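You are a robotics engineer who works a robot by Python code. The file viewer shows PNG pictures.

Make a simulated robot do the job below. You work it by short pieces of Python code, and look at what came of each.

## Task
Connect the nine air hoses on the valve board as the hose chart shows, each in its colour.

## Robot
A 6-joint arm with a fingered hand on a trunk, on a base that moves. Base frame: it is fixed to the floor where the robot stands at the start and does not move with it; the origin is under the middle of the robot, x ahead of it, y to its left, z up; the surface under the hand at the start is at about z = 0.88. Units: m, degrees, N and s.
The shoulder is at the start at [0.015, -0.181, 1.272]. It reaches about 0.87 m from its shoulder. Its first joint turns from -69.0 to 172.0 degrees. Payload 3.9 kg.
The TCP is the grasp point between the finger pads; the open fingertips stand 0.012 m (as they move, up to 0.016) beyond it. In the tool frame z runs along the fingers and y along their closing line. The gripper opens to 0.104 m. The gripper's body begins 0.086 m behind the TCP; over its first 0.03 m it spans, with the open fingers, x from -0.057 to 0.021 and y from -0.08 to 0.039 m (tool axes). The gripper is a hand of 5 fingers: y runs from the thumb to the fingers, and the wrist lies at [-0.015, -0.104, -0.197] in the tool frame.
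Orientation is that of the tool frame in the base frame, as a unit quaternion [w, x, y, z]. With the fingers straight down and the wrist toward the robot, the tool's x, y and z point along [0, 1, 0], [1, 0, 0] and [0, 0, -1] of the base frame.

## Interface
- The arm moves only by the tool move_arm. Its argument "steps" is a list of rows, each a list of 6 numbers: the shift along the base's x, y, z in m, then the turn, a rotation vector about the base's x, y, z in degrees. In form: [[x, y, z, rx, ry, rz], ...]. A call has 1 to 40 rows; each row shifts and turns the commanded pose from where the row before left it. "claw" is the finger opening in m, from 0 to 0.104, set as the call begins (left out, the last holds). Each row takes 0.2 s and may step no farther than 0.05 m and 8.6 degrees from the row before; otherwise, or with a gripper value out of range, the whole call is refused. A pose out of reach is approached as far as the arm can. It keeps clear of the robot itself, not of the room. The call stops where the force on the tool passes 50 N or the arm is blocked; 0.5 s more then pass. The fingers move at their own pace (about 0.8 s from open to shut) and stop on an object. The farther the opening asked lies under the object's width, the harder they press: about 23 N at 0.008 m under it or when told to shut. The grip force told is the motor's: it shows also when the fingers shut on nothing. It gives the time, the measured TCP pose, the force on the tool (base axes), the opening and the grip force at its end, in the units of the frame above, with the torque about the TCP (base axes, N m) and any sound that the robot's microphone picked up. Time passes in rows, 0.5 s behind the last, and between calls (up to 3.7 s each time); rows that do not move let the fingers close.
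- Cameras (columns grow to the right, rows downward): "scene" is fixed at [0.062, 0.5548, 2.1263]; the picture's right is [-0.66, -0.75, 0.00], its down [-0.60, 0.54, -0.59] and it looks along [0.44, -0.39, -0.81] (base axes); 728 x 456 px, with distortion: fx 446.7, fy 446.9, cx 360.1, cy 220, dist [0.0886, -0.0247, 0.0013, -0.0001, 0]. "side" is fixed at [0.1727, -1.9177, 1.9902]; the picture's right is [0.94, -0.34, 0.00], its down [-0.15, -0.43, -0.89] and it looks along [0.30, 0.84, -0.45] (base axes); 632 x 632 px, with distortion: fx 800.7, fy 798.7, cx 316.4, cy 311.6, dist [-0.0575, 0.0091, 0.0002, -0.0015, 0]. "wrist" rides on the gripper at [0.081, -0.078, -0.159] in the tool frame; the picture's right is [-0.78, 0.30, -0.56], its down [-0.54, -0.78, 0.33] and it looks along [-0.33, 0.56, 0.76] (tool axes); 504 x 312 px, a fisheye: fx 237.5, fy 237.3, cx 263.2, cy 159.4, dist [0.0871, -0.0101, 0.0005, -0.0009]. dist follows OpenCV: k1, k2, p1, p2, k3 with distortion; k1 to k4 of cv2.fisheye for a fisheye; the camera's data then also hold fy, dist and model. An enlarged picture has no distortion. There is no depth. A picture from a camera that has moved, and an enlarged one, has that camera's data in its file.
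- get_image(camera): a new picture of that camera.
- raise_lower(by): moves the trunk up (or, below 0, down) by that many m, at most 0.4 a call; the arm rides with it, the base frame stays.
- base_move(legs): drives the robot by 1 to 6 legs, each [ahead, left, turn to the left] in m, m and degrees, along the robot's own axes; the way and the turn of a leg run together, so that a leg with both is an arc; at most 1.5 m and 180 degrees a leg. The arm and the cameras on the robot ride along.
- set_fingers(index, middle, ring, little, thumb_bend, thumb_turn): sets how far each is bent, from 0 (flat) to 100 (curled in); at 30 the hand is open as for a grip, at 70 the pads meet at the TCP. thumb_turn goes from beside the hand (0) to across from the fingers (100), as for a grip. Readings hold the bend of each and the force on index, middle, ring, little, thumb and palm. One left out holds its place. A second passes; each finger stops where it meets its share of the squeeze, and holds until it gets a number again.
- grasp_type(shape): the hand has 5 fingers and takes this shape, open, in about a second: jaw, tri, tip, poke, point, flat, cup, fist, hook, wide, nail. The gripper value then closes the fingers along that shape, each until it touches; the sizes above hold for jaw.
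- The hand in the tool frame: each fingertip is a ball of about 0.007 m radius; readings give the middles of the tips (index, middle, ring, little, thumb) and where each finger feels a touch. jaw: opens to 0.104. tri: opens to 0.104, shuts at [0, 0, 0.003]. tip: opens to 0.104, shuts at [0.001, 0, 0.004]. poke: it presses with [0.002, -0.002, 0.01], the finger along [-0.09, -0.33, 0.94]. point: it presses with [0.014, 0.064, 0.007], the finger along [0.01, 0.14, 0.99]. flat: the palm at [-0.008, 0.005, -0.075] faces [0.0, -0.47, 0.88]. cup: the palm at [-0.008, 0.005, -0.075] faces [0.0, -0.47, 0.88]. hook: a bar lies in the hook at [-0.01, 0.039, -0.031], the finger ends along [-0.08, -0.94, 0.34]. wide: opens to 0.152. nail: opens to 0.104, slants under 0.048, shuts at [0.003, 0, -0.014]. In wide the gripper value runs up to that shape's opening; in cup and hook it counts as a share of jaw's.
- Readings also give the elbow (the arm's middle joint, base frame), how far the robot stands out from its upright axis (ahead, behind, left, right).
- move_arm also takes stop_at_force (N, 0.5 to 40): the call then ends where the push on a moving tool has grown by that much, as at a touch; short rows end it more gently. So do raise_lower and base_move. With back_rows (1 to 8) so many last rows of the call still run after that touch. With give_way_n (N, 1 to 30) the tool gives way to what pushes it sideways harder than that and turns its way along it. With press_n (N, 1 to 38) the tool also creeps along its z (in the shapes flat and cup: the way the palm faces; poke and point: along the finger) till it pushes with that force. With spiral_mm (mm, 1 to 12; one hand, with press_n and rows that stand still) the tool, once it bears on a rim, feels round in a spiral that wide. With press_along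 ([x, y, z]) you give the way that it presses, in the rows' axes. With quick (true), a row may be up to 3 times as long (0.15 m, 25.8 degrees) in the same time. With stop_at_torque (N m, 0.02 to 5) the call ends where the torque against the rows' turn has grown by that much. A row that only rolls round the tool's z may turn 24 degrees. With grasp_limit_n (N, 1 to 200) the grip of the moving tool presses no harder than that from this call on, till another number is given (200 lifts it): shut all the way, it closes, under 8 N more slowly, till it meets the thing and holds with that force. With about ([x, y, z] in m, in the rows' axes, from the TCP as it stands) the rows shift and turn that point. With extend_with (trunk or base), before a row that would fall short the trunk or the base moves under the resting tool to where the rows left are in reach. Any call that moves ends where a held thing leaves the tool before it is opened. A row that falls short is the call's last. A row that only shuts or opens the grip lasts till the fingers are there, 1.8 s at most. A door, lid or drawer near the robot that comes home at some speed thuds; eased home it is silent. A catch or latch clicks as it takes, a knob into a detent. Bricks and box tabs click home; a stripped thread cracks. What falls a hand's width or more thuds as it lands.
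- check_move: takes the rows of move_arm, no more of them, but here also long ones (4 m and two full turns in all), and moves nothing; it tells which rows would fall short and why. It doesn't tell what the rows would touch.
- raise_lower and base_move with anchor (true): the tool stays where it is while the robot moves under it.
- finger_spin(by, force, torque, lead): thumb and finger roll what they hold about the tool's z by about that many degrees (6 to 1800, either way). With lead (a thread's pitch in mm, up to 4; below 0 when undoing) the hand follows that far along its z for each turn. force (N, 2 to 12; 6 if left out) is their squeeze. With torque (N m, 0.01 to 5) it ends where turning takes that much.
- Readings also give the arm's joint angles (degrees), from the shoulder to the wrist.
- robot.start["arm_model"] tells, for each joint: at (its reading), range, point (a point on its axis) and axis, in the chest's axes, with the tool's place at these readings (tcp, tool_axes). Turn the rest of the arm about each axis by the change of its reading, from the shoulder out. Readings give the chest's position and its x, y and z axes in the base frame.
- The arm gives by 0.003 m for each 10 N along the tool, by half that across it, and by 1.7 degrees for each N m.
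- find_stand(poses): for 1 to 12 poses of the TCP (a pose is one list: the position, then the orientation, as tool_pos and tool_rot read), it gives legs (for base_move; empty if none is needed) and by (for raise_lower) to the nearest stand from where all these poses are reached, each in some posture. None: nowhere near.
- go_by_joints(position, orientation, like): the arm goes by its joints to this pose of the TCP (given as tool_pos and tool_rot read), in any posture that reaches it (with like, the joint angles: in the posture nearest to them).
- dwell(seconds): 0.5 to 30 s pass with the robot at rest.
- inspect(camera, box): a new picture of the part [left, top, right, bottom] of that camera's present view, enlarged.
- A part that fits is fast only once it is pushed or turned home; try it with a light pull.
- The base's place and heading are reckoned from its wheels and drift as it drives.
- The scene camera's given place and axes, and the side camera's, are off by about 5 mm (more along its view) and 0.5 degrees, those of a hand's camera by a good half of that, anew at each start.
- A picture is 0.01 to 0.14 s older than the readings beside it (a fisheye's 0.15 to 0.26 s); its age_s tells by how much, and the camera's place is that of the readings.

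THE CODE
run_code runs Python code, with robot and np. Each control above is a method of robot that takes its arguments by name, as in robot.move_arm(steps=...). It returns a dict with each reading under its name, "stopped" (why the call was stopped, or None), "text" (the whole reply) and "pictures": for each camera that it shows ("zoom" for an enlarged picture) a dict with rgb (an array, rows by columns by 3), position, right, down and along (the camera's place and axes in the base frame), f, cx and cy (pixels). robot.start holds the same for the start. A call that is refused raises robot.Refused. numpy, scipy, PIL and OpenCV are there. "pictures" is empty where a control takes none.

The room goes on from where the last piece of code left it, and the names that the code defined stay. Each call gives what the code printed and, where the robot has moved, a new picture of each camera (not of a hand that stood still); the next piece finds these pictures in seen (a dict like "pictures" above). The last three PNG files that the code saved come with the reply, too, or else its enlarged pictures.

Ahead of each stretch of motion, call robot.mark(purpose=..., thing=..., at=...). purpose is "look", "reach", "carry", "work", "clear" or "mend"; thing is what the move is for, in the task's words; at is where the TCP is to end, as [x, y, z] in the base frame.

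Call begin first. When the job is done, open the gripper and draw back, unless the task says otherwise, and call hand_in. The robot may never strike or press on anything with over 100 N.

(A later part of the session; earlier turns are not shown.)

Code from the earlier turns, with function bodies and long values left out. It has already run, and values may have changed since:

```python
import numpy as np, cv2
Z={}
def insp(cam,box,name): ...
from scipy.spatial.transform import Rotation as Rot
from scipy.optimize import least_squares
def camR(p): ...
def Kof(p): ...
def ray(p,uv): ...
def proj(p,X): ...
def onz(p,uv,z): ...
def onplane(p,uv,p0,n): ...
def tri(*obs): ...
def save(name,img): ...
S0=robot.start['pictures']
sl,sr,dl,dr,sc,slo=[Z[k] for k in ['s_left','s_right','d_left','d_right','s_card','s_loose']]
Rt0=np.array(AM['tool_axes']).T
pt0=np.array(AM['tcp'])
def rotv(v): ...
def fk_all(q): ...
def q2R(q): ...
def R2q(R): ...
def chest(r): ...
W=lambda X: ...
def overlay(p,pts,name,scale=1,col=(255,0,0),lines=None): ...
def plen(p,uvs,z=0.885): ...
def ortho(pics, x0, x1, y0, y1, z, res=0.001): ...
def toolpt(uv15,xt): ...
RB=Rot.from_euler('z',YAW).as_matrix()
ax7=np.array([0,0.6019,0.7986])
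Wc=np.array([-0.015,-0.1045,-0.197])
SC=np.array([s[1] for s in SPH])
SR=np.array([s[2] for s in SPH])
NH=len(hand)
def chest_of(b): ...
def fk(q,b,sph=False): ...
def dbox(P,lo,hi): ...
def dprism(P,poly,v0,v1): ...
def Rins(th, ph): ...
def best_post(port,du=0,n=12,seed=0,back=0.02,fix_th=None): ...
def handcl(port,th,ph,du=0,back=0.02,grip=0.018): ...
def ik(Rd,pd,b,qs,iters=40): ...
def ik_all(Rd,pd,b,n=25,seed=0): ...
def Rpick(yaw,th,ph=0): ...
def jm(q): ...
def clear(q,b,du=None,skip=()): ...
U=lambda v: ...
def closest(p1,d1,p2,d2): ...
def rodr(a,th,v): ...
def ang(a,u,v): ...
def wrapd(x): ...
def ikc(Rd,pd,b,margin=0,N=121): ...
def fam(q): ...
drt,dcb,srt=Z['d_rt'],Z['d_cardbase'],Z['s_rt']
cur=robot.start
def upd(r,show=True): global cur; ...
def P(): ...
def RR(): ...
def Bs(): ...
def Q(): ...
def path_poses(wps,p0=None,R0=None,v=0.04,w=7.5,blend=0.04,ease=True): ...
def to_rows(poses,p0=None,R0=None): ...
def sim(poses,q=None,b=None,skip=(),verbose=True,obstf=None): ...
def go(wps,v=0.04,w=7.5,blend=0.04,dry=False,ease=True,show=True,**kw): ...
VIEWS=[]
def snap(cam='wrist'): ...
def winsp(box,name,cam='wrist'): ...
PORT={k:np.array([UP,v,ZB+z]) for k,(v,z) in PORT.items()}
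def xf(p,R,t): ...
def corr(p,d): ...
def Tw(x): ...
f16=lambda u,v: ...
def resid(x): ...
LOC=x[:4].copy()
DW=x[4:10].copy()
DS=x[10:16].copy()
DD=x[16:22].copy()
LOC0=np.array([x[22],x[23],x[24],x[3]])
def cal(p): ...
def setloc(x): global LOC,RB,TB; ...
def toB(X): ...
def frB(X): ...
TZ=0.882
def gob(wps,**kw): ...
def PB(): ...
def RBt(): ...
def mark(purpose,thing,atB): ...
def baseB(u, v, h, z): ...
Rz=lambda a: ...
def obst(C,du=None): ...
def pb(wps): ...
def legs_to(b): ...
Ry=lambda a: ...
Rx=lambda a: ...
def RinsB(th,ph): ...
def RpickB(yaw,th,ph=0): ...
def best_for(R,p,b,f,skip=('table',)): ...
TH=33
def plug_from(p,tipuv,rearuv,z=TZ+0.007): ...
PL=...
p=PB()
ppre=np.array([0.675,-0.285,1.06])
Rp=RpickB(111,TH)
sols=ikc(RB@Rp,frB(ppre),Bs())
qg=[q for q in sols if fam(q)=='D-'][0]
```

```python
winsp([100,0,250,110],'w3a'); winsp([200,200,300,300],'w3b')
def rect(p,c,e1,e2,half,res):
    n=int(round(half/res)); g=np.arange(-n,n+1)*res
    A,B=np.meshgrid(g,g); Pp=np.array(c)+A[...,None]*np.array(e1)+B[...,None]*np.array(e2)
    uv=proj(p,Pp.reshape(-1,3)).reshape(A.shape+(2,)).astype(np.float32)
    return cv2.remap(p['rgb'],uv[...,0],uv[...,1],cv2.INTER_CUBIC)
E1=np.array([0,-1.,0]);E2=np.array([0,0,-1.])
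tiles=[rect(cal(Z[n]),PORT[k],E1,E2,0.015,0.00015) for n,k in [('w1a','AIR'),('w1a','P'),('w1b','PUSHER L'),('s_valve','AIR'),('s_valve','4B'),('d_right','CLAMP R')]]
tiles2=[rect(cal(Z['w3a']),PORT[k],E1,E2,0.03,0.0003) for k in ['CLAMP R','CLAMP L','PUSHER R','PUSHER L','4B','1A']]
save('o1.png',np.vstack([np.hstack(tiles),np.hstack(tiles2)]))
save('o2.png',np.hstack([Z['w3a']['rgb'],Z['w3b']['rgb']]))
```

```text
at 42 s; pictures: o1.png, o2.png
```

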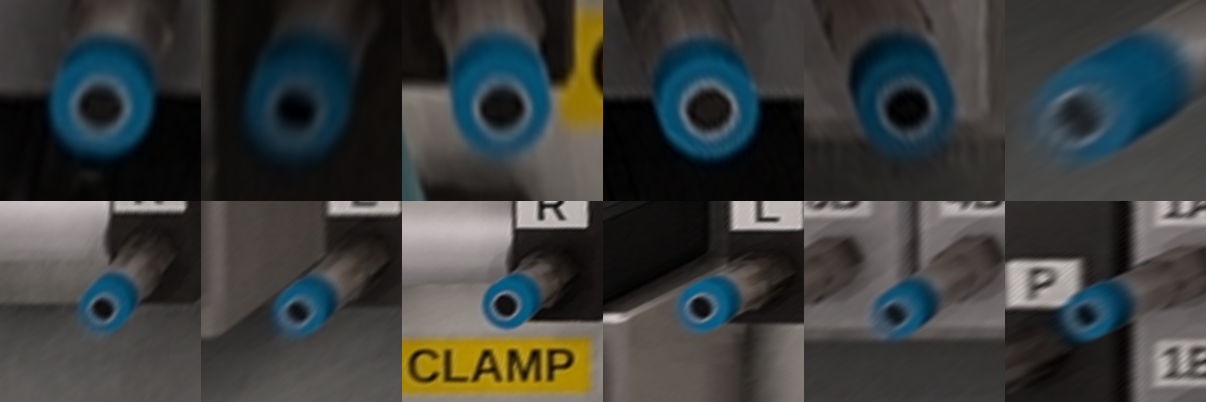

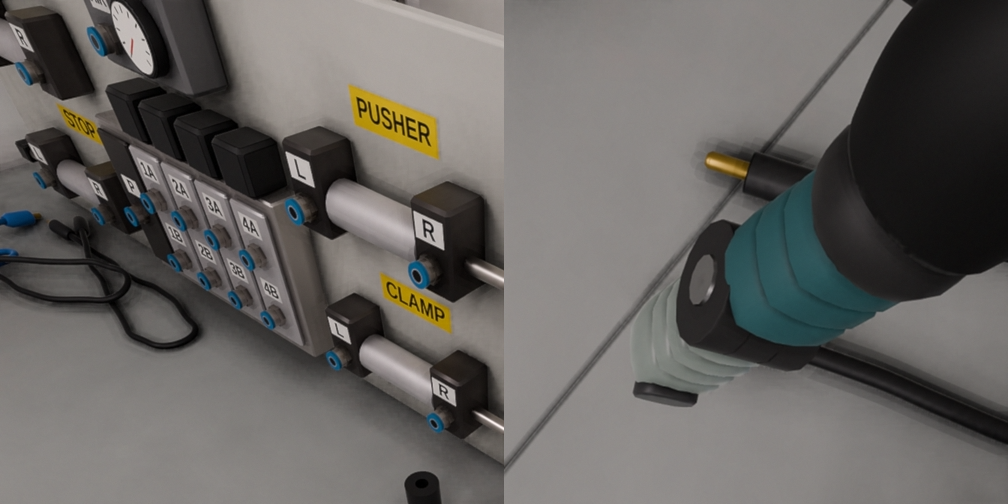

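```python
from scipy.signal import fftconvolve
def find_port(pc_,k,search=0.006,res=0.00015):
    uv0=proj(pc_,PORT[k]); h,w=pc_['rgb'].shape[:2]
    if (PORT[k]-pc_['position'])@pc_['along']<0 or not(12<uv0[0]<w-12 and 12<uv0[1]<h-12): return None
    im=rect(pc_,PORT[k],E1,E2,search+0.0075,res).astype(float)
    s=im.sum(2)+30; blue=np.clip((im[...,2]-im[...,0])/s*3,0,1.2)
    n=int(round(0.0075/res)); g=np.arange(-n,n+1)*res; r=np.hypot(*np.meshgrid(g,g))
    ring=((r>0.0042)&(r<0.0066)).astype(float); disc=(r<0.0036).astype(float)
    sc_=fftconvolve(blue,ring/ring.sum()-disc/disc.sum(),'valid'); i,j=np.unravel_index(sc_.argmax(),sc_.shape); m=(sc_.shape[0]-1)/2
    # all round blue?
    A=np.arctan2(*np.meshgrid(g,g)); pat=blue[i:i+2*n+1,j:j+2*n+1]
    worst=min(pat[(ring>0)&(np.abs((A-a+np.pi)%(2*np.pi)-np.pi)<0.4)].mean() for a in np.arange(0,6.28,0.785))
    X=PORT[k]+E1*(j-m)*res+E2*(i-m)*res
    if sc_.max()<0.2 or worst<0.25 or min(i,j)==0 or max(i,j)==sc_.shape[0]-1: return None
    return proj(pc_,X),X-PORT[k],sc_.max()
OBS=[]  # (picture, port, uv, group)
def add_obs(p,grp,search=0.006,skip=(),verbose=True):
    pc_=cal(p); out=[]
    for k in PORT:
        if k in skip: continue
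        f=find_port(pc_,k,search)
        if f: OBS.append((p,k,f[0],grp)); out.append('%s %.1f,%.1f'%(k,f[1][1]*1000,f[1][2]*1000))
    if verbose: print(' | '.join(out))
insp('scene',[165,150,305,280],'s_L'); insp('scene',[245,135,375,240],'s_R')
for n in ['s_valve','s_left','s_right','s_L','s_R','d_left','d_right']: add_obs(Z[n],'fix')
for n in ['w1a','w1b']: add_obs(Z[n],'g1')
add_obs(Z['w3a'],'g2',0.01)
GL={'g1':np.r_[Z['w1a']['loc'],0,0],'g2':np.r_[LOC,0,0]}
def Tw(x):
    R=Rot.from_euler('z',x[2],degrees=True).as_matrix(); t=np.array([x[0],x[1],x[3]]); return R,t
def bundle(verbose=True):
    global DW,DS,DD
    gs=list(GL); x0=np.r_[DW,DS,DD,np.concatenate([GL[g][:4] for g in gs])]
    pics={}
    for p,k,uv,g in OBS: pics.setdefault(id(p),[p,g,[],[]]); pics[id(p)][2].append(PORT[k]); pics[id(p)][3].append(uv)
    def res(x):
        r=[]
        for p,g,X,uv in pics.values():
            if g=='fix': pc_=xf(corr(p,x[6:12] if p['position'][2]>2.05 else x[12:18]),*Tw(LOC0))
            else: i=18+4*gs.index(g); pc_=xf(corr(p,x[:6]),*Tw(x[i:i+4]))
            X=np.array(X); d=np.linalg.norm(X-pc_['position'],axis=1)
            sg=0.4+0.00015*pc_['f']/d
            r+=list(((proj(pc_,X)-np.array(uv))/sg[:,None]).ravel())
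        r+=list(x[:6]/[0.003,0.003,0.004,0.3,0.3,0.3])+list(x[6:12]/[0.005,0.005,0.01,0.5,0.5,0.5])+list(x[12:18]/[0.005,0.005,0.01,0.5,0.5,0.5])
        zs=x[21::4]; r+=list((zs-zs.mean())/0.0004)+[(zs.mean()-0.0022)/0.002]
        return np.array(r)
    s=least_squares(res,x0,loss='soft_l1',x_scale=np.r_[([0.01]*3+[1]*3)*3,[0.01,0.01,1,0.01]*len(gs)]); x=s.x
    DW,DS,DD=x[:6].copy(),x[6:12].copy(),x[12:18].copy()
    for i,g in enumerate(gs): GL[g]=x[18+4*i:22+4*i].copy()
    for p,g,_,_ in pics.values():
        if g!='fix': p['loc']=GL[g]
    if verbose: print('DW',DW,'\nDS',DS,'\nDD',DD,'\n',{g:GL[g] for g in gs[-3:]},'rms',np.sqrt(np.mean(s.fun**2)).round(2))
bundle(); setloc(GL['g2'])
for n in ['w3b']: Z[n]['loc']=LOC
print('plug tip wrist',onz(cal(Z['w3b']),(203,159),TZ+0.007),'body front',onz(cal(Z['w3b']),(247,172),TZ+0.007),'scene',onz(cal(slo),(225,385),TZ+0.007),tri((cal(Z['w3b']),(203,159)),(cal(dcb),(539,563))))
```

```text
s_L 3.50 times; it has an f, cx and cy of its own (453, 728, 3) 1562.9 795.9 244.2
s_R 4.33 times; it has an f, cx and cy of its own (453, 728, 3) 1934.1 579.3 366.8
STOP R -0.1,-0.6 | GATE R 0.1,-0.9 | CLAMP L -0.3,-0.6 | CLAMP R -0.5,-0.6 | PUSHER L 0.0,-0.6 | PUSHER R -0.1,-0.8 | P 0.0,-0.8 | AIR -0.8,-1.2 | 1A 0.0,-0.6 | 1B -0.1,-0.6 | 2A 0.0,-0.8 | 2B -0.2,-0.8 | 3A 0.0,-0.8 | 3B -0.2,-0.8 | 4A -0.1,-0.8 | 4B -0.3,-0.8
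STOP L -0.1,-0.9 | STOP R 0.0,-0.8 | GATE L 0.1,-1.0 | GATE R 0.1,-1.0 | P 0.0,-0.9 | 1A 0.1,-0.9 | 1B 0.0,-0.8
CLAMP L -0.3,-0.4 | CLAMP R -0.5,-0.6 | PUSHER L 0.0,-0.6 | PUSHER R -0.3,-0.8 | AIR -0.9,-1.2 | 4A -0.1,-0.6
STOP L -0.1,-0.3 | STOP R 0.0,-0.1 | GATE L 0.1,-0.5 | GATE R 0.1,-0.5 | CLAMP L 0.1,0.3 | PUSHER L 0.3,-0.2 | P 0.0,-0.1 | AIR -0.8,-0.9 | 1A 0.1,-0.1 | 1B 0.0,-0.1 | 2A 0.2,-0.1 | 2B 0.0,-0.3 | 3A 0.0,-0.3 | 3B -0.2,-0.3 | 4A 0.1,-0.3 | 4B 0.0,-0.1
GATE R 0.1,-0.9 | CLAMP L -0.3,-0.4 | CLAMP R -0.5,-0.6 | PUSHER L 0.0,-0.6 | PUSHER R -0.1,-0.8 | P 0.0,-0.6 | AIR -0.8,-1.2 | 1A 0.0,-0.6 | 1B -0.1,-0.4 | 2A 0.0,-0.8 | 2B -0.2,-0.6 | 3A 0.0,-0.6 | 3B -0.2,-0.6 | 4A 0.0,-0.6 | 4B -0.1,-0.6
STOP R 4.8,-2.1 | PUSHER L 3.3,-1.8 | PUSHER R 3.0,-1.6 | P 5.0,-2.0 | AIR 3.6,-1.9 | 1A 3.9,-1.7 | 2B 3.9,-2.0 | 3B 3.9,-2.1 | 4B 3.8,-2.0
STOP R 5.2,-2.6 | CLAMP L 3.0,-2.0 | CLAMP R 2.7,-1.7 | PUSHER L 2.7,-1.5 | PUSHER R 2.7,-1.3 | P 5.1,-2.6 | 1A 3.5,-1.7 | 1B 2.7,-1.0 | 3B 3.5,-1.8 | 4B 2.7,-1.7
STOP L -0.7,1.3 | STOP R 0.1,0.1 | GATE L 0.3,0.0 | GATE R 0.6,0.0 | P 0.5,-0.1 | AIR -0.2,-0.8 | 1A 0.5,-0.1 | 1B 0.5,-0.6 | 2A 0.5,-0.3 | 2B 0.3,-0.6
PUSHER L 0.1,-0.6 | AIR -0.2,-0.8 | 1A 0.5,-0.3 | 1B 0.3,-0.4 | 2A 0.5,-0.3 | 2B 0.3,-0.6 | 3A 0.3,-0.4 | 3B 0.3,-0.6 | 4A 0.8,-0.8 | 4B 0.1,-1.0
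CLAMP L 0.1,-2.4 | CLAMP R -1.4,-1.7 | PUSHER L 0.0,-1.5 | PUSHER R -1.4,-0.9 | AIR 2.4,-1.9 | 1A 2.5,-2.4 | 2A 2.5,-2.9 | 3A 2.1,-2.7 | 4A 1.4,-2.4 | 4B 1.2,-2.9
DW [ 0.001  -0.0001 -0.0012  0.0924  0.1443 -0.2771] 
DS [-0.0004 -0.0004  0.0035 -0.432   0.3746 -0.0988] 
DD [-0.0006 -0.0008 -0.0018 -0.0419  0.2637  0.0158] 
 {'g1': array([ 0.0036, -0.0012,  4.4081,  0.0026]), 'g2': array([ 0.003 , -0.0033,  4.086 ,  0.0026])} rms 0.4
plug tip wrist [ 0.6779 -0.249   0.889 ] body front [ 0.6839 -0.2633  0.889 ] scene [ 0.6779 -0.2503  0.889 ] (array([ 0.6776, -0.2491,  0.8896]), np.float64(0.0001574687169771389))
at 42 s; pictures: 069_zoom.png, 070_zoom.png
```

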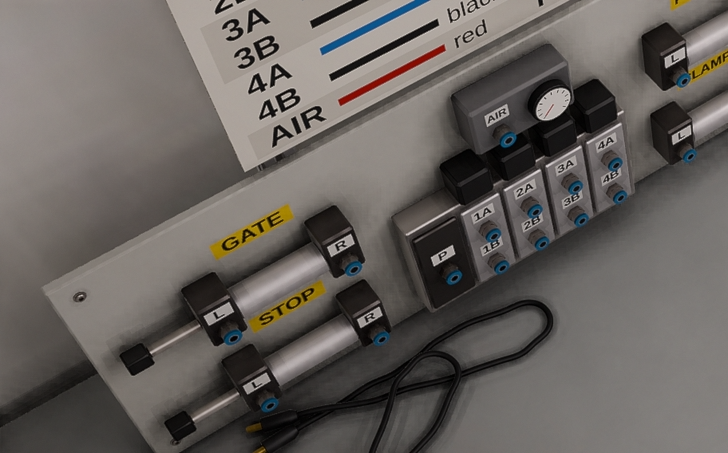

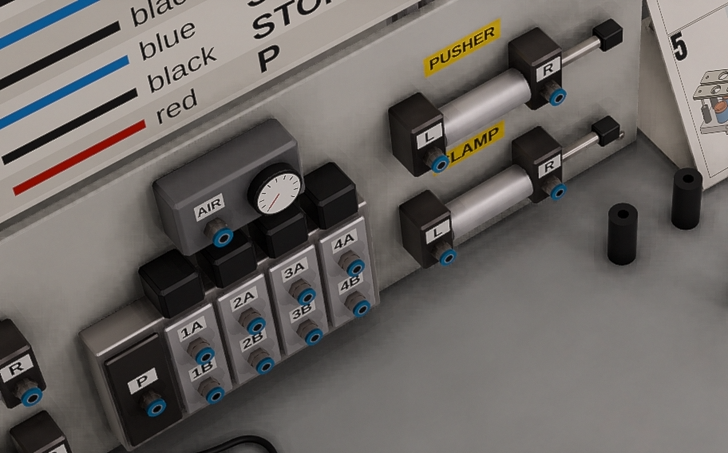

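```python
PORT['AIR'][1]=0.220
GRIP=0.030; PZ=TZ+0.007
def pick_pose(tip,yaw,th=None,ph=0,h=0.0,zt=0.006):
    R=RpickB(yaw,TH if th is None else th,ph); d=Rz(yaw)[:,0]
    return np.array(tip)-d*GRIP-R[:,2]*zt+[0,0,h],R
tip=np.array([0.6777,-0.249,PZ]); p,R=pick_pose(tip,112,h=0.035)
mark('reach','black hose on the right table',pick_pose(tip,112)[0])
sim(path_poses(pb([(p,R),(pick_pose(tip,112)[0],R)])))
gob([(p,R)],claw=0.03,v=0.035)
print(PB()-p,cur['fingertips'])
def wz(X,half=45,name='wz'):
    "wrist enlargement round the board-frame point X"
    w=dict(seen_w()); uv=proj(cal(w),X); 
    pz=winsp([max(0,uv[0]-half),max(0,uv[1]-half),min(504,uv[0]+half),min(312,uv[1]+half)],name); pz['loc']=LOC.copy(); return pz
CAM0=None
def seen_w():
    "geometry of the wrist camera now, without taking a picture"
    R,p=RR(),P(); o={k:S0['wrist'][k] for k in ('f','fy','cx','cy','dist','model')}
    o['position']=p+R@CAMp
    for k,c in zip(('right','down','along'),CAMR.T): o[k]=R@c
    o['tool']=(R,p); return o
CAMR=np.mean([v['tool'][0].T@camR(v).T for v in VIEWS],0); CAMR=Rot.from_matrix(CAMR).as_matrix(); CAMp=np.mean([v['tool'][0].T@(v['position']-v['tool'][1]) for v in VIEWS],0)
print(CAMp,CAMR)
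pz=wz(tip-0.02*Rz(112)[:,0])
```

```text
sim 6 rows ok True margin 42 maxstep 8 q [ 34.  24.   0.  57.  56. -57.  -4.] {'table': (-0.008, 5, 27), 'cups': (0.006, 5, 1), 'card': (0.041, 5, 26)}
t 43.1 p [0.663, -0.3229, 0.9275] F [-0.5, 0.1, 0.5] T [-0.04, 0.01, 0.01] gap 0.03 grip 0.0 q [32.2, 24.9, 0.0, 63.8, 53.1, -61.1, 2.6] | stop: None ["joints allow a turn about the tool's z of: [90.0, -30.0]"]
[-0.0028  0.0017  0.001 ] [[0.001, 0.0202, 0.0038], [-0.0094, -0.004, -0.0487], [-0.0255, -0.0068, -0.0561], [-0.0358, -0.0078, -0.0618], [-0.0006, -0.0231, 0.0025]]
[ 0.0808 -0.0781 -0.1595] [[-0.7775 -0.5338 -0.3326]
 [ 0.2967 -0.7776  0.5544]
 [-0.5545  0.3323  0.7629]]
at 43 s; pictures: scene, wrist, side, 072_zoom.png
```

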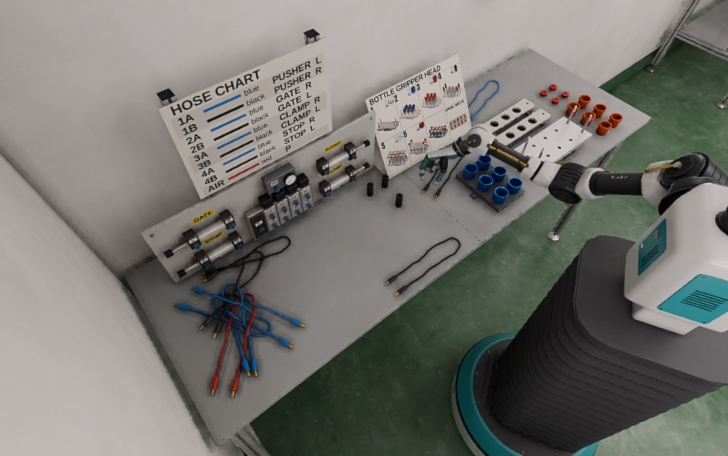

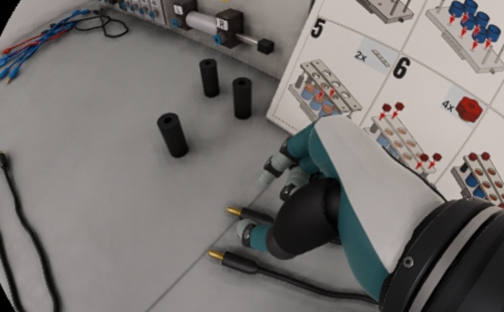

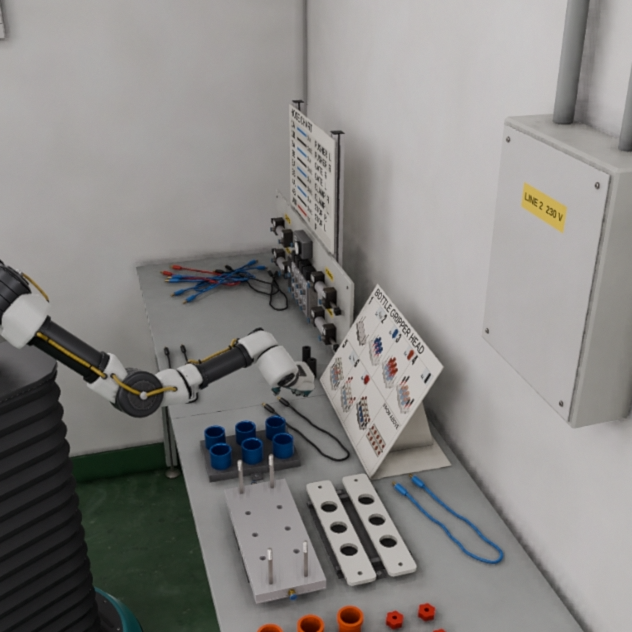

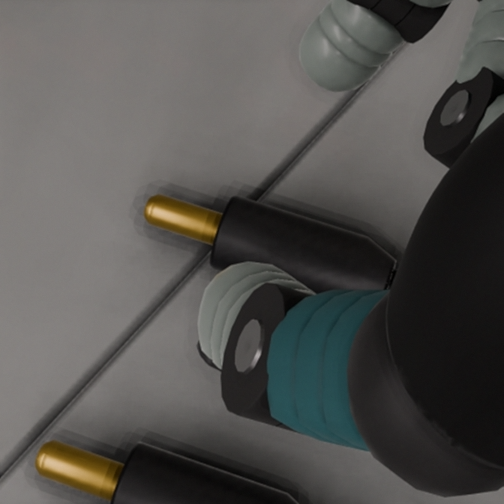

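```python
d=Rz(112)[:,0]; n_=np.cross([0,0,1.],d)
im=rect(cal(pz),tip-0.025*d,-d,n_,0.035,0.0001)
for mm in range(-10,61,5): 
    x_=100+mm*10; cv2.line(im,(x_,0),(x_,12),(255,255,0),1); cv2.putText(im,str(mm),(x_-6,24),0,0.35,(255,255,0),1)
for mm in range(-15,16,5):
    y_=350+mm*10; cv2.line(im,(0,y_),(12,y_),(255,255,0),1)
save('o1.png',im)
print('cup tops',tri((cal(slo),(367,309)),(cal(drt),(70,204))),tri((cal(slo),(409,281)),(cal(drt),(85,238))))
print('pin top',tri((cal(slo),(541,218)),(cal(drt),(61,272))))
```

```text
cup tops (array([ 0.6309, -0.4239,  0.9428]), np.float64(0.0005099632883869414)) (array([ 0.6309, -0.4952,  0.9437]), np.float64(0.0004615401648014338))
pin top (array([ 0.5715, -0.633 ,  1.0091]), np.float64(0.0005990276587214522))
at 43 s; pictures: o1.png
```

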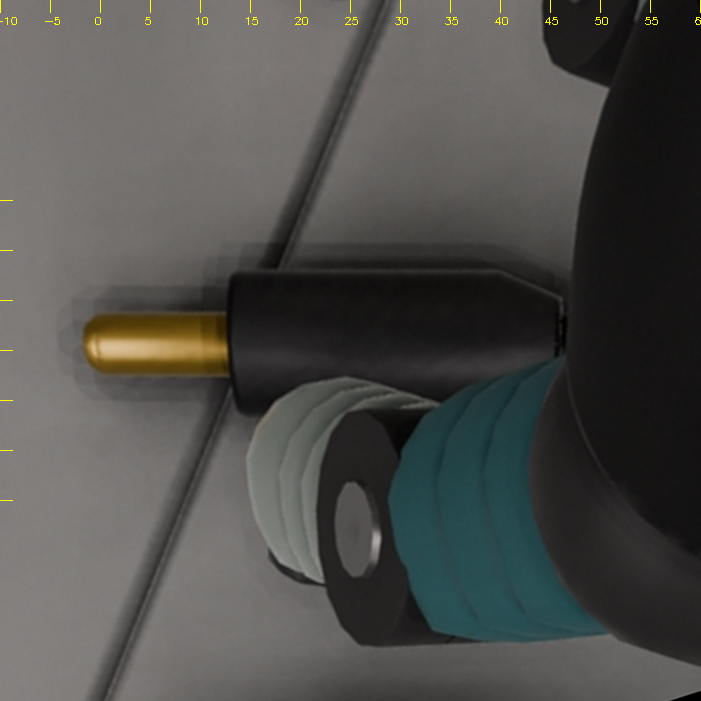

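```python
def feat(im,kind):
    im=im.astype(np.float32); R_,G_,B_=im[...,0],im[...,1],im[...,2]; s=R_+G_+B_+25
    if kind=='brass': f=np.clip((np.minimum(R_,G_*1.5)-B_*1.1)/s*3.5,0,1)
    elif kind=='blue': f=np.clip((B_-R_)/s*2.2,0,1)
    elif kind=='red': f=np.clip((R_-1.3*G_)/s*2.2,0,1)
    else: f=np.clip((np.log(260)-np.log(s))/1.0,0,1.3)
    return cv2.GaussianBlur(f.astype(np.float32),(0,0),0.8)
def dirof(yaw,pit): 
    y,p=np.radians([yaw,pit]); return np.array([np.cos(p)*np.cos(y),np.cos(p)*np.sin(y),np.sin(p)])
def plug_pts(x,c,sb):
    tip,d=x[:3],dirof(x[3],x[4]); v=U(tip-0.02*d-c); m=U(np.cross(d,v)); out=[]
    for s in np.arange(0.003,0.0131,0.001):
        for sg in (-1,1): out.append((tip-s*d+sg*0.003*m,sg*m,0))
    dp=U(d-v*(d@v)); w=U(np.cross(m,d)); w=w*np.sign(w@dp+1e-9)
    e=tip-0.0016*d+0.0014*w+0.0016*dp
    out+=[(e,dp,0)]*4
    for s in sb:
        for sg in (-1,1): out.append((tip-s*d+sg*0.007*m,sg*m,1))
    return np.array([o[0] for o in out]),np.array([o[1] for o in out]),np.array([o[2] for o in out])
def fit_plug(pics,x0,col,prior,sb=np.arange(0.018,0.040,0.0015),rngs=(0.003,0.002,0.001,0.0007),wts=None):
    x=np.array(x0,float); F=[(feat(p['rgb'],'brass'),feat(p['rgb'],col)) for p in pics]; wts=wts or [1]*len(pics)
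    sbs=sb if isinstance(sb,list) else [sb]*len(pics)
    for rg in rngs:
        M=[]
        for p,f,sb_ in zip(pics,F,sbs):
            X,N,K=plug_pts(x,p['position'],sb_); t=np.linspace(-rg,rg,41)
            uv=proj(p,(X[:,None]+t[None,:,None]*N[:,None]).reshape(-1,3)).reshape(len(X),41,2).astype(np.float32)
            dl=0.0004*N; duv=(proj(p,X+dl)-proj(p,X)).astype(np.float32)[:,None]
            g=[cv2.remap(ff,*(uv-duv).transpose(2,0,1).copy(),cv2.INTER_LINEAR)-cv2.remap(ff,*(uv+duv).transpose(2,0,1).copy(),cv2.INTER_LINEAR) for ff in f]
            g=np.where(K[:,None]==0,g[0],g[1]); j=g.argmax(1); gm=g.max(1)
            ok=(gm>0.13)&(j>0)&(j<40); n2=duv[:,0]/np.linalg.norm(duv[:,0],axis=1)[:,None]
            M.append((uv[np.arange(len(X)),j],n2,ok,np.linalg.norm(duv[:,0],axis=1)/0.0004))
        def res(x):
            r=[]
            for p,(uv,n2,ok,sc_),w_,sb_ in zip(pics,M,wts,sbs):
                X,_,_=plug_pts(x,p['position'],sb_); r+=list((((proj(p,X)-uv)*n2).sum(1)/sc_)[ok]/0.0004*w_)
            r=np.array(r); r=np.sign(r)*np.sqrt(np.log1p(r**2)) if rg<0.0025 else np.sign(r)*np.sqrt(2*(np.sqrt(1+r**2)-1))
            return np.r_[r,prior(x)]
        s=least_squares(res,x,x_scale=[0.001,0.001,0.001,2,2]); x=s.x
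    return x,[int(m[2].sum()) for m in M]
def draw_plug(p,x,extra=(),size=400,half=0.04):
    c=x[:3]-0.012*dirof(x[3],x[4]); uv=proj(p,c); r=half*p['f']/((c-p['position'])@p['along']); s=size/(2*r)
    A=np.array([[s,0,size/2-s*uv[0]],[0,s,size/2-s*uv[1]]]); im=cv2.warpAffine(p['rgb'],A,(size,size),flags=cv2.INTER_CUBIC)
    im=(255*(im/255.)**0.75).astype(np.uint8).copy()
    X,_,_=plug_pts(x,p['position'],np.arange(0.016,0.042,0.002))
    for u_ in proj(p,X)@A[:,:2].T+A[:,2]: cv2.circle(im,(int(round(u_[0])),int(round(u_[1]))),1,(0,255,0),-1)
    for E in extra:
        u_=A[:,:2]@proj(p,E)+A[:,2]; cv2.drawMarker(im,(int(round(u_[0])),int(round(u_[1]))),(255,0,255),cv2.MARKER_CROSS,8,1)
    return im
def table_prior(x0,sz=0.0002,sp=0.5):
    return lambda x:np.r_[(x[2]-x0[2])/sz,(x[4]-x0[4])/sp,(x[:2]-x0[:2])/0.01,(x[3]-x0[3])/20]
def tipsB(): return np.array(cur['fingertips'])@RBt().T+PB()
x0=np.r_[tip,112,0]; xp,n=fit_plug([cal(pz)],x0,'black',table_prior(x0)); print(xp,n)
dd=insp('side',[230,345,335,450],'d_p')
xq,n=fit_plug([cal(pz),cal(dd)],xp,'black',table_prior(x0,0.005,10)); print(xq,n)
save('o1.png',np.hstack([draw_plug(cal(pz),xp,tipsB()[[0,4]],half=0.05),draw_plug(cal(dd),xp,tipsB()[[0,4]],half=0.05)]))
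```

```text
[  0.6779  -0.2474   0.889  110.4609   0.0176] [43]
d_p 5.99 times; it has an f, cx and cy of its own (632, 632, 3) 4795.2 519.1 -200.8
[  0.6783  -0.2469   0.8874 109.4395  -3.0206] [45, 46]
at 43 s; pictures: o1.png
```

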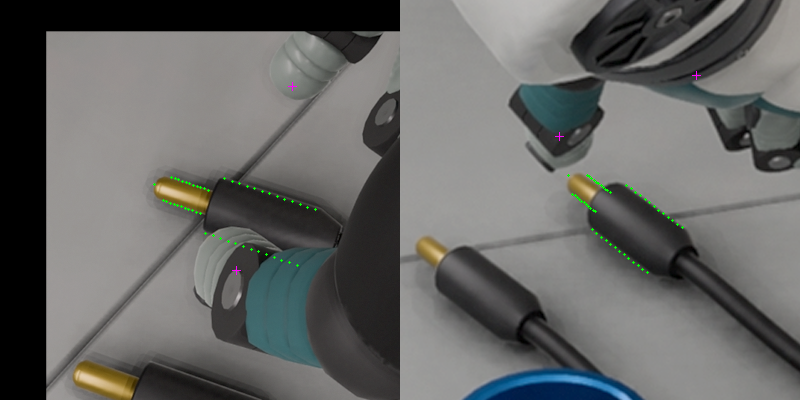

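```python
SPH_TIP=[]
hand=[]
for s,r in [(0.06,0.036),(0.078,0.033),(0.098,0.026)]: hand.append((Wc+ax7*s,r))
for x in [0.008,-0.017,-0.042]:
    for y,z in [(-0.03,-0.112),(-0.005,-0.1),(0.022,-0.084)]: hand.append((np.array([x,y,z]),0.017))
for y,z,r in [(-0.035,-0.077,0.018),(-0.033,-0.055,0.013),(-0.027,-0.035,0.0105),(-0.022,-0.017,0.010)]: hand.append((np.array([0,y,z]),r))
for c in [(0.008,0.038,-0.058),(0.005,0.042,-0.035),(0.003,0.031,-0.013),(-0.010,0.033,-0.06),(-0.01,0.03,-0.036),(-0.01,0.01,-0.03),(-0.028,0.03,-0.06),(-0.028,0.027,-0.04),(-0.027,0.008,-0.036),(-0.046,0.025,-0.065),(-0.044,0.02,-0.048),(-0.04,0.003,-0.045)]: hand.append((np.array(c),0.0095))
hand.append((np.array([0.081,-0.078,-0.159])-0.012*np.array([-0.33,0.56,0.76]),0.021))
SC[:NH]=np.array([Rt0@c+pt0 for c,r in hand]); SR[:NH]=[r for c,r in hand]
_ob=obst
def obst(C,du=None):
    o=_ob(C); o['cups']=dbox(toB(C),[0.44,-0.53,0.88],[0.657,-0.395,0.945]); return o
def pick_pose(tip,yaw,th=None,ph=0,h=0.0,ft=np.array([0.0,-0.0014,0.0035])):
    R=RpickB(yaw,TH if th is None else th,ph); d=Rz(yaw)[:,0]
    return np.array(tip)-d*GRIP-R@ft+[0,0,h],R
tip=np.array([0.6777,-0.2472,PZ]); p,R=pick_pose(tip,112,h=0.0005)
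wp=[(p+[0,0,0.012],R),(p,R)]
sim(path_poses(pb(wp)))
gob(wp,v=0.008,blend=0.004,stop_at_force=4)
print(PB()-p,tipsB()[[0,4]],cur.get('touch'))
pz=wz(tip-0.02*Rz(112)[:,0])
```

```text
sim 1 rows ok True margin 47 maxstep 0 q [ 34.  24.   0.  56.  55. -57.  -4.] {'table': (0.014, 0, 18), 'cups': (0.024, 0, 1), 'card': (0.057, 0, 25)}
t 45.4 p [0.6679, -0.3215, 0.8927] F [0.1, 0.1, 1.0] T [-0.02, 0.05, 0.0] gap 0.031 grip 0.0 q [35.1, 23.2, 0.0, 53.1, 54.6, -56.3, -5.1] | stop: stopped in row 6: the force on the tool changed by as much as was asked; the commanded pose now lies on the row's line, as far along as the tool got ['touch: [-, -, -, -, [-0.0063, -0.0244, 0.0108]]', "joints allow a turn about the tool's z of: [80.0, -10.0]", "stopped in row 6: the force on the tool changed by as much as was asked; the commanded pose now lies on the row's line, as far along as the tool got"]
[ 0.0012 -0.0001  0.0028] [[ 0.7116 -0.2658  0.8915]
 [ 0.6704 -0.2842  0.8929]] [None, None, None, None, [-0.0063, -0.0244, 0.0108]]
at 45 s; pictures: scene, wrist, side, 076_zoom.png
```

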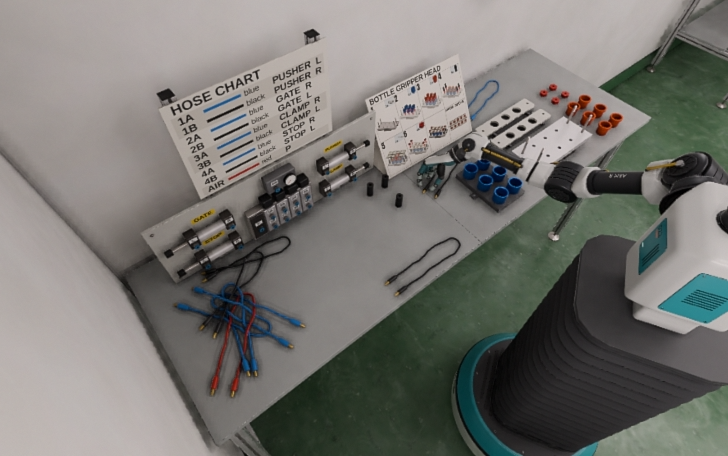

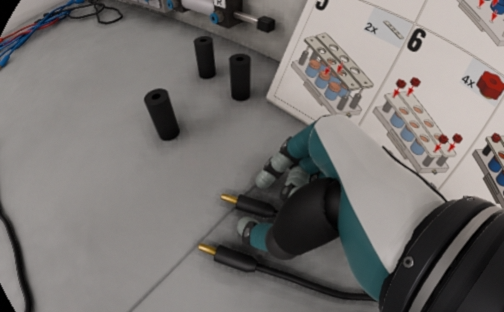

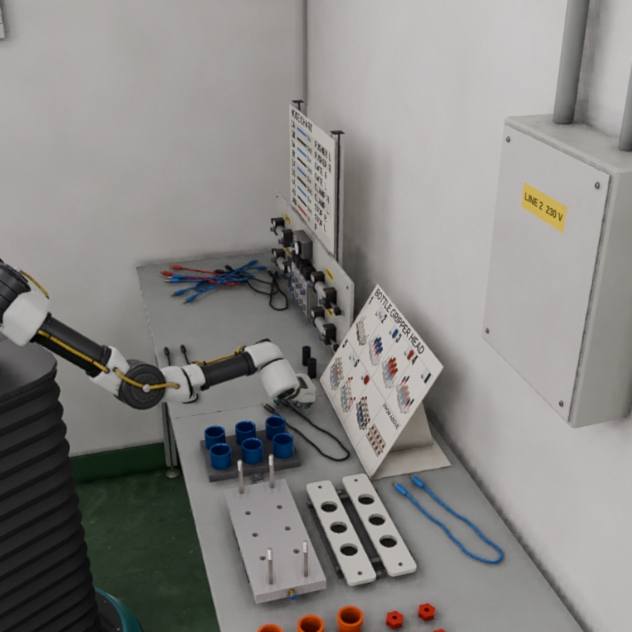

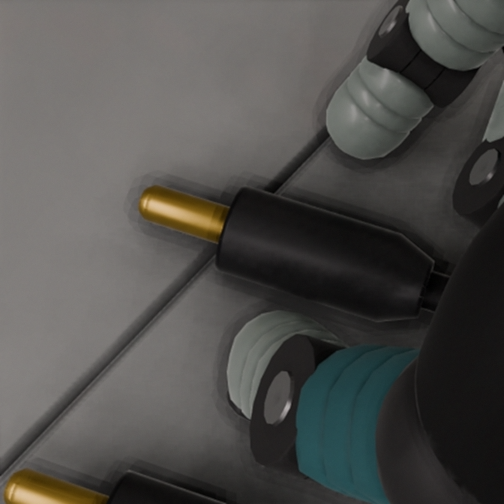

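```python
r=upd(robot.move_arm(steps=[[0]*6],claw=0.003))
print(r['fingertips'],r['finger forces'])
T_=np.array([t for t in r['touch'] if t is not None])@RBt().T+PB(); print(T_)
pz=wz(tip-0.02*Rz(112)[:,0])
```

```text
t 46.7 p [0.6679, -0.322, 0.8927] F [-0.2, -0.3, 0.6] T [-0.03, -0.06, -0.04] gap 0.0092 grip 7.8 q [35.1, 23.2, 0.0, 53.0, 54.7, -56.4, -5.1] | stop: None ['mean force: [-0.33, 0.05, 1.81]', 'touch: [[0.0012, 0.006, 0.0048], -, -, -, [0.0003, -0.0067, 0.0048]]', "joints allow a turn about the tool's z of: [80.0, -10.0]"]
[[0.0026, 0.0102, 0.0036], [-0.0097, -0.0047, -0.0489], [-0.0252, -0.0071, -0.0576], [-0.0361, -0.0077, -0.0622], [0.0005, -0.012, 0.0032]] [8.9, 0.0, 0.1, 0.0, 9.3, 0.0]
[[ 0.6963 -0.2712  0.8919]
 [ 0.6848 -0.2767  0.8914]]
at 47 s; pictures: scene, wrist, side, 079_zoom.png
```

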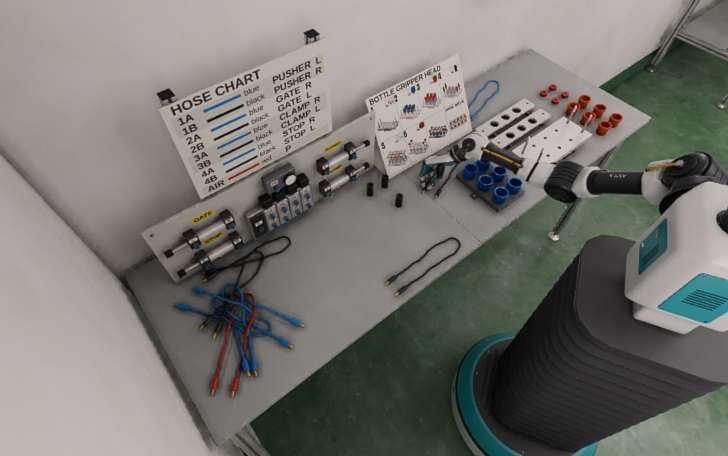

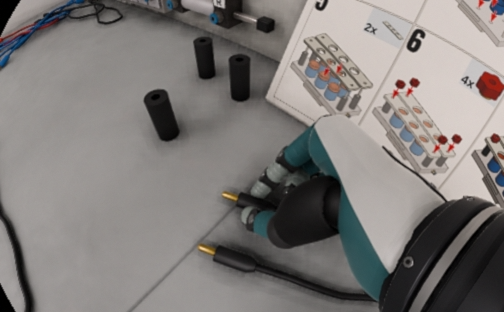

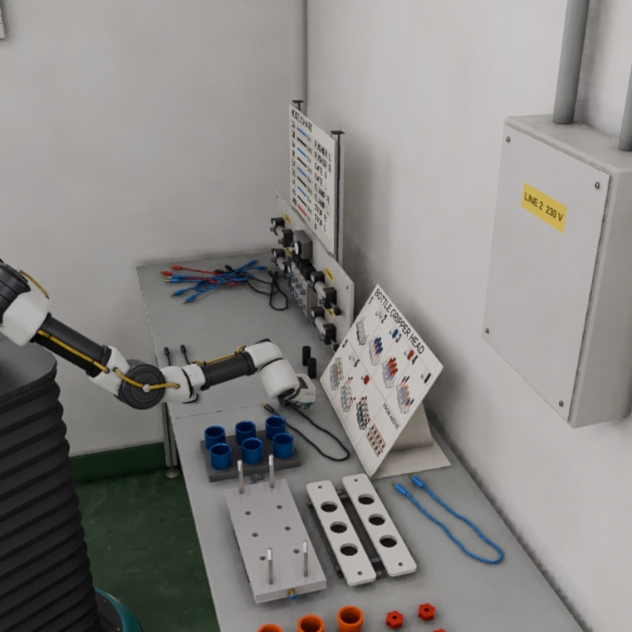

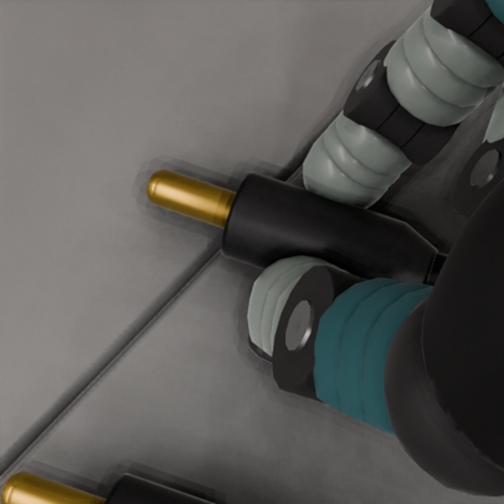

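```python
r=upd(robot.move_arm(steps=[[0]*6]+[[0,0,-0.0008,0,0,0]]*5,claw=0.014,stop_at_force=5))
print(PB(),r['fingertips'][0],r['fingertips'][4],r['finger forces'])
r=upd(robot.move_arm(steps=[[0]*6],claw=0.0))
print(PB(),r['fingertips'][0],r['fingertips'][4],r['finger forces'])
T_=np.array([t for t in r['touch'] if t is not None])@RBt().T+PB(); print(T_)
pz=wz(tip-0.02*Rz(112)[:,0])
```

```text
t 48.7 p [0.6674, -0.3225, 0.8925] F [0.7, 0.3, 2.3] T [-0.03, 0.03, -0.03] gap 0.0135 grip 0.1 q [35.6, 23.1, 0.0, 52.3, 54.6, -56.3, -5.5] | stop: stopped in row 6: the force on the tool changed by as much as was asked; the commanded pose now lies on the row's line, as far along as the tool got ['touch: [-, -, -, -, [-0.0034, -0.015, 0.0116]]', "joints allow a turn about the tool's z of: [80.0, -10.0]", "stopped in row 6: the force on the tool changed by as much as was asked; the commanded pose now lies on the row's line, as far along as the tool got"]
[ 0.6917 -0.2774  0.8951] [0.0032, 0.0125, 0.0038] [0.0011, -0.0138, 0.0025] [0.3, 0.0, 0.0, 0.0, 1.9, 0.0]
t 49.4 p [0.6671, -0.3214, 0.8921] F [-1.6, 0.0, 2.1] T [-0.03, 0.02, 0.02] gap 0.0078 grip 20.9 q [35.4, 23.1, 0.0, 52.6, 54.6, -56.3, -5.3] | stop: None ['mean force: [-0.39, -0.32, 2.72]', 'touch: [[0.0035, 0.0058, 0.0048], -, -, -, [-0.0003, -0.007, 0.0045]]', "joints allow a turn about the tool's z of: [80.0, -10.0]"]
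[ 0.6913 -0.2763  0.8947] [0.0056, 0.0096, 0.0041] [0.0008, -0.01, 0.0033] [12.6, 0.0, 0.0, 0.0, 15.3, 0.0]
[[ 0.6946 -0.269   0.8925]
 [ 0.684  -0.2769  0.8908]]
at 50 s; pictures: scene, wrist, side, 083_zoom.png
```

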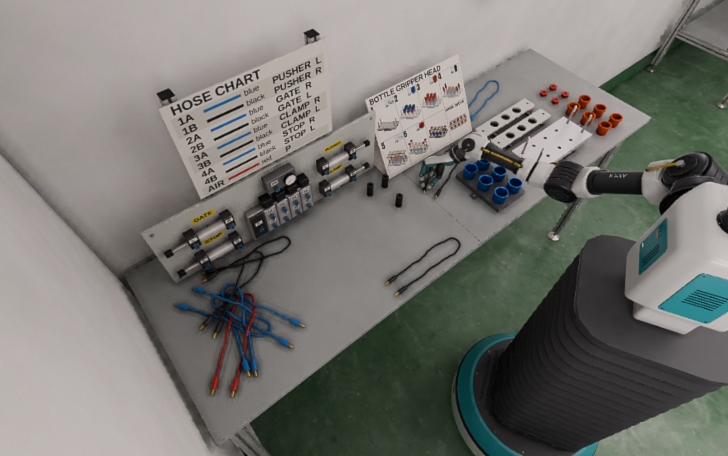

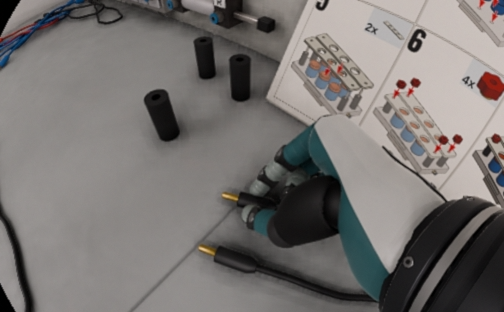

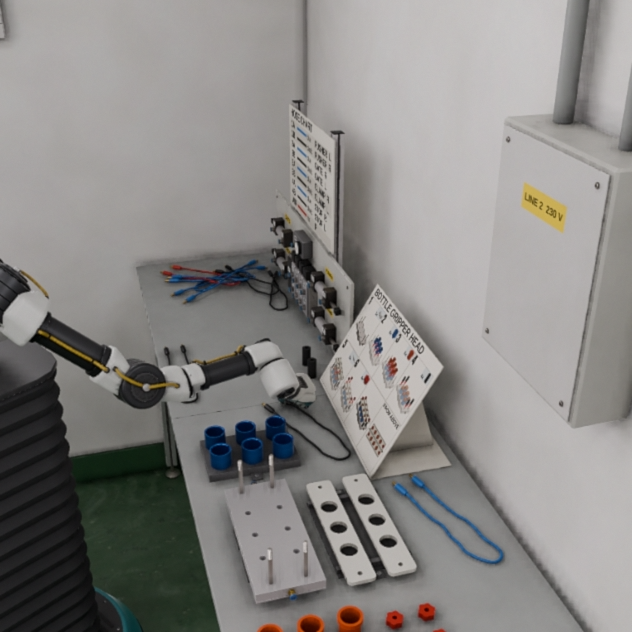

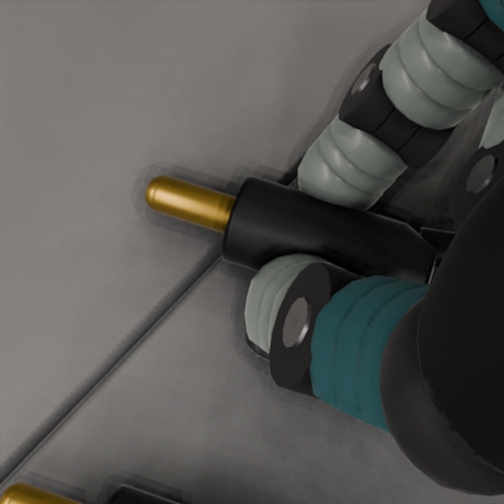

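```python
def inhand(x): 
    R,p=RBt(),PB(); return R.T@(x[:3]-p),R.T@dirof(x[3],x[4])
def tool_exact(pz):
    "tool rotation from the camera's axes (finer than the quaternion)"
    return camR(pz).T@CAMR.T
def occl_spheres():
    ft=np.array(cur['fingertips']); th,ix=ft[4],ft[0]; out=[]
    base=np.array([0,-0.035,-0.077])
    for t,r in [(0,0.0078),(0.1,0.009),(0.25,0.0115),(0.4,0.011),(0.55,0.012),(0.7,0.016),(0.85,0.019),(1,0.02)]: out.append((th+(base-th)*t+np.array([0,-0.003*np.sin(np.pi*min(1,t*1.5)),0]),r))
    for dlt,r in [((0,0,0),0.0068),((0.0005,0.006,-0.007),0.0075),((0.001,0.013,-0.015),0.009),((0.002,0.02,-0.026),0.009)]: out.append((ix+np.array(dlt),r))
    return np.array([RBt()@c+PB() for c,r in out]),np.array([r for c,r in out])
def visible(X,c,occ):
    if occ is None: return np.ones(len(X),bool)
    D=X-c; L=np.linalg.norm(D,axis=1); D=D/L[:,None]; V=occ[0]-c; t=D@V.T; d2=(V*V).sum(1)[None]-t*t
    return ~((d2<occ[1][None]**2)&(t<L[:,None]+0.004)).any(1)
def feat(im,kind):
    im=im.astype(np.float32); R_,G_,B_=im[...,0],im[...,1],im[...,2]; s=R_+G_+B_+25
    if kind=='brass': f=np.clip((np.minimum(R_,G_*1.5)-B_*1.1)/s*3.5,0,1)
    elif kind=='blue': f=np.clip((B_-R_)/s*2.2,0,1)
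    elif kind=='red': f=np.clip((R_-1.3*G_)/s*2.2,0,1)
    else: f=np.clip(1-(s-90)/220,0,1)
    return cv2.GaussianBlur(f.astype(np.float32),(0,0),0.8)
def fit_plug(pics,x0,col,prior,sb=np.arange(0.018,0.040,0.0015),rngs=(0.003,0.002,0.001,0.0007),wts=None,occ='hand'):
    x=np.array(x0,float); F=[(feat(p['rgb'],'brass'),feat(p['rgb'],col)) for p in pics]; wts=wts or [1]*len(pics)
    sbs=sb if isinstance(sb,list) else [sb]*len(pics); occ=occl_spheres() if occ=='hand' else None
    for rg in rngs:
        M=[]
        for p,f,sb_ in zip(pics,F,sbs):
            X,N,K=plug_pts(x,p['position'],sb_); t=np.linspace(-rg,rg,41)
            uv=proj(p,(X[:,None]+t[None,:,None]*N[:,None]).reshape(-1,3)).reshape(len(X),41,2).astype(np.float32)
            duv=(proj(p,X+0.0004*N)-proj(p,X)).astype(np.float32)[:,None]
            g=[cv2.remap(ff,*(uv-duv).transpose(2,0,1).copy(),cv2.INTER_LINEAR)-cv2.remap(ff,*(uv+duv).transpose(2,0,1).copy(),cv2.INTER_LINEAR) for ff in f]
            g=np.where(K[:,None]==0,g[0],g[1]); j=g.argmax(1); gm=g.max(1)
            ok=(gm>0.12)&(j>0)&(j<40)&visible(X,p['position'],occ); n2=duv[:,0]/np.linalg.norm(duv[:,0],axis=1)[:,None]
            M.append((uv[np.arange(len(X)),j],n2,ok,np.linalg.norm(duv[:,0],axis=1)/0.0004))
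        def res(x):
            r=[]
            for p,(uv,n2,ok,sc_),w_,sb_ in zip(pics,M,wts,sbs):
                X,_,_=plug_pts(x,p['position'],sb_); r+=list((((proj(p,X)-uv)*n2).sum(1)/sc_)[ok]/0.0004*w_)
            r=np.array(r); r=np.sign(r)*np.sqrt(np.log1p(r**2)) if rg<0.0025 else np.sign(r)*np.sqrt(2*(np.sqrt(1+r**2)-1))
            return np.r_[r,prior(x)]
        s=least_squares(res,x,x_scale=[0.001,0.001,0.001,2,2]); x=s.x
    return x,[int(m[2].sum()) for m in M]
x0=np.r_[tip,112,0]; xp,n=fit_plug([cal(pz)],x0,'black',table_prior(x0)); print(xp,n); HP=inhand(xp); print(HP,np.degrees(np.arctan2(HP[1][2],HP[1][0])))
im0=draw_plug(cal(pz),xp)
mark('carry','black hose, first end to port 3B',PORT['3B']-[0.04,0,0])
gob([(PB()+[0,0,0.03],None),(PB()+[-0.02,0,0.10],None)],v=0.025)
print(cur['fingertips'][0],cur['fingertips'][4],cur['finger forces'])
def held():
    t=RBt()@HP[0]+PB(); d=RBt()@HP[1]; return np.r_[t,np.degrees(np.arctan2(d[1],d[0])),np.degrees(np.arcsin(d[2]))]
pz=wz(held()[:3]-0.02*dirof(*held()[3:])); save('o1.png',np.hstack([im0,draw_plug(cal(pz),held())]))
```

```text
[  0.676   -0.2481   0.889  123.9984  -0.0047] [13]
(array([ 0.0237, -0.0036,  0.0222]), array([ 0.8195, -0.207 ,  0.5343])) 33.103198809407864
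t 52.0 p [0.6491, -0.3229, 0.9923] F [0.5, -0.5, -0.3] T [0.0, 0.0, 0.02] gap 0.0075 grip 10.1 q [28.7, 27.9, 0.0, 79.1, 51.3, -68.1, 13.6] | stop: None ['touch: [[0.0004, 0.0067, 0.0051], -, -, -, [-0.0009, -0.0071, 0.0049]]', "joints allow a turn about the tool's z of: [100.0, -50.0]"]
[0.0012, 0.0105, 0.0039] [0.001, -0.0102, 0.0029] [8.9, 0.0, 0.0, 0.0, 8.8, 0.1]
at 52 s; pictures: scene, wrist, side, o1.png
```

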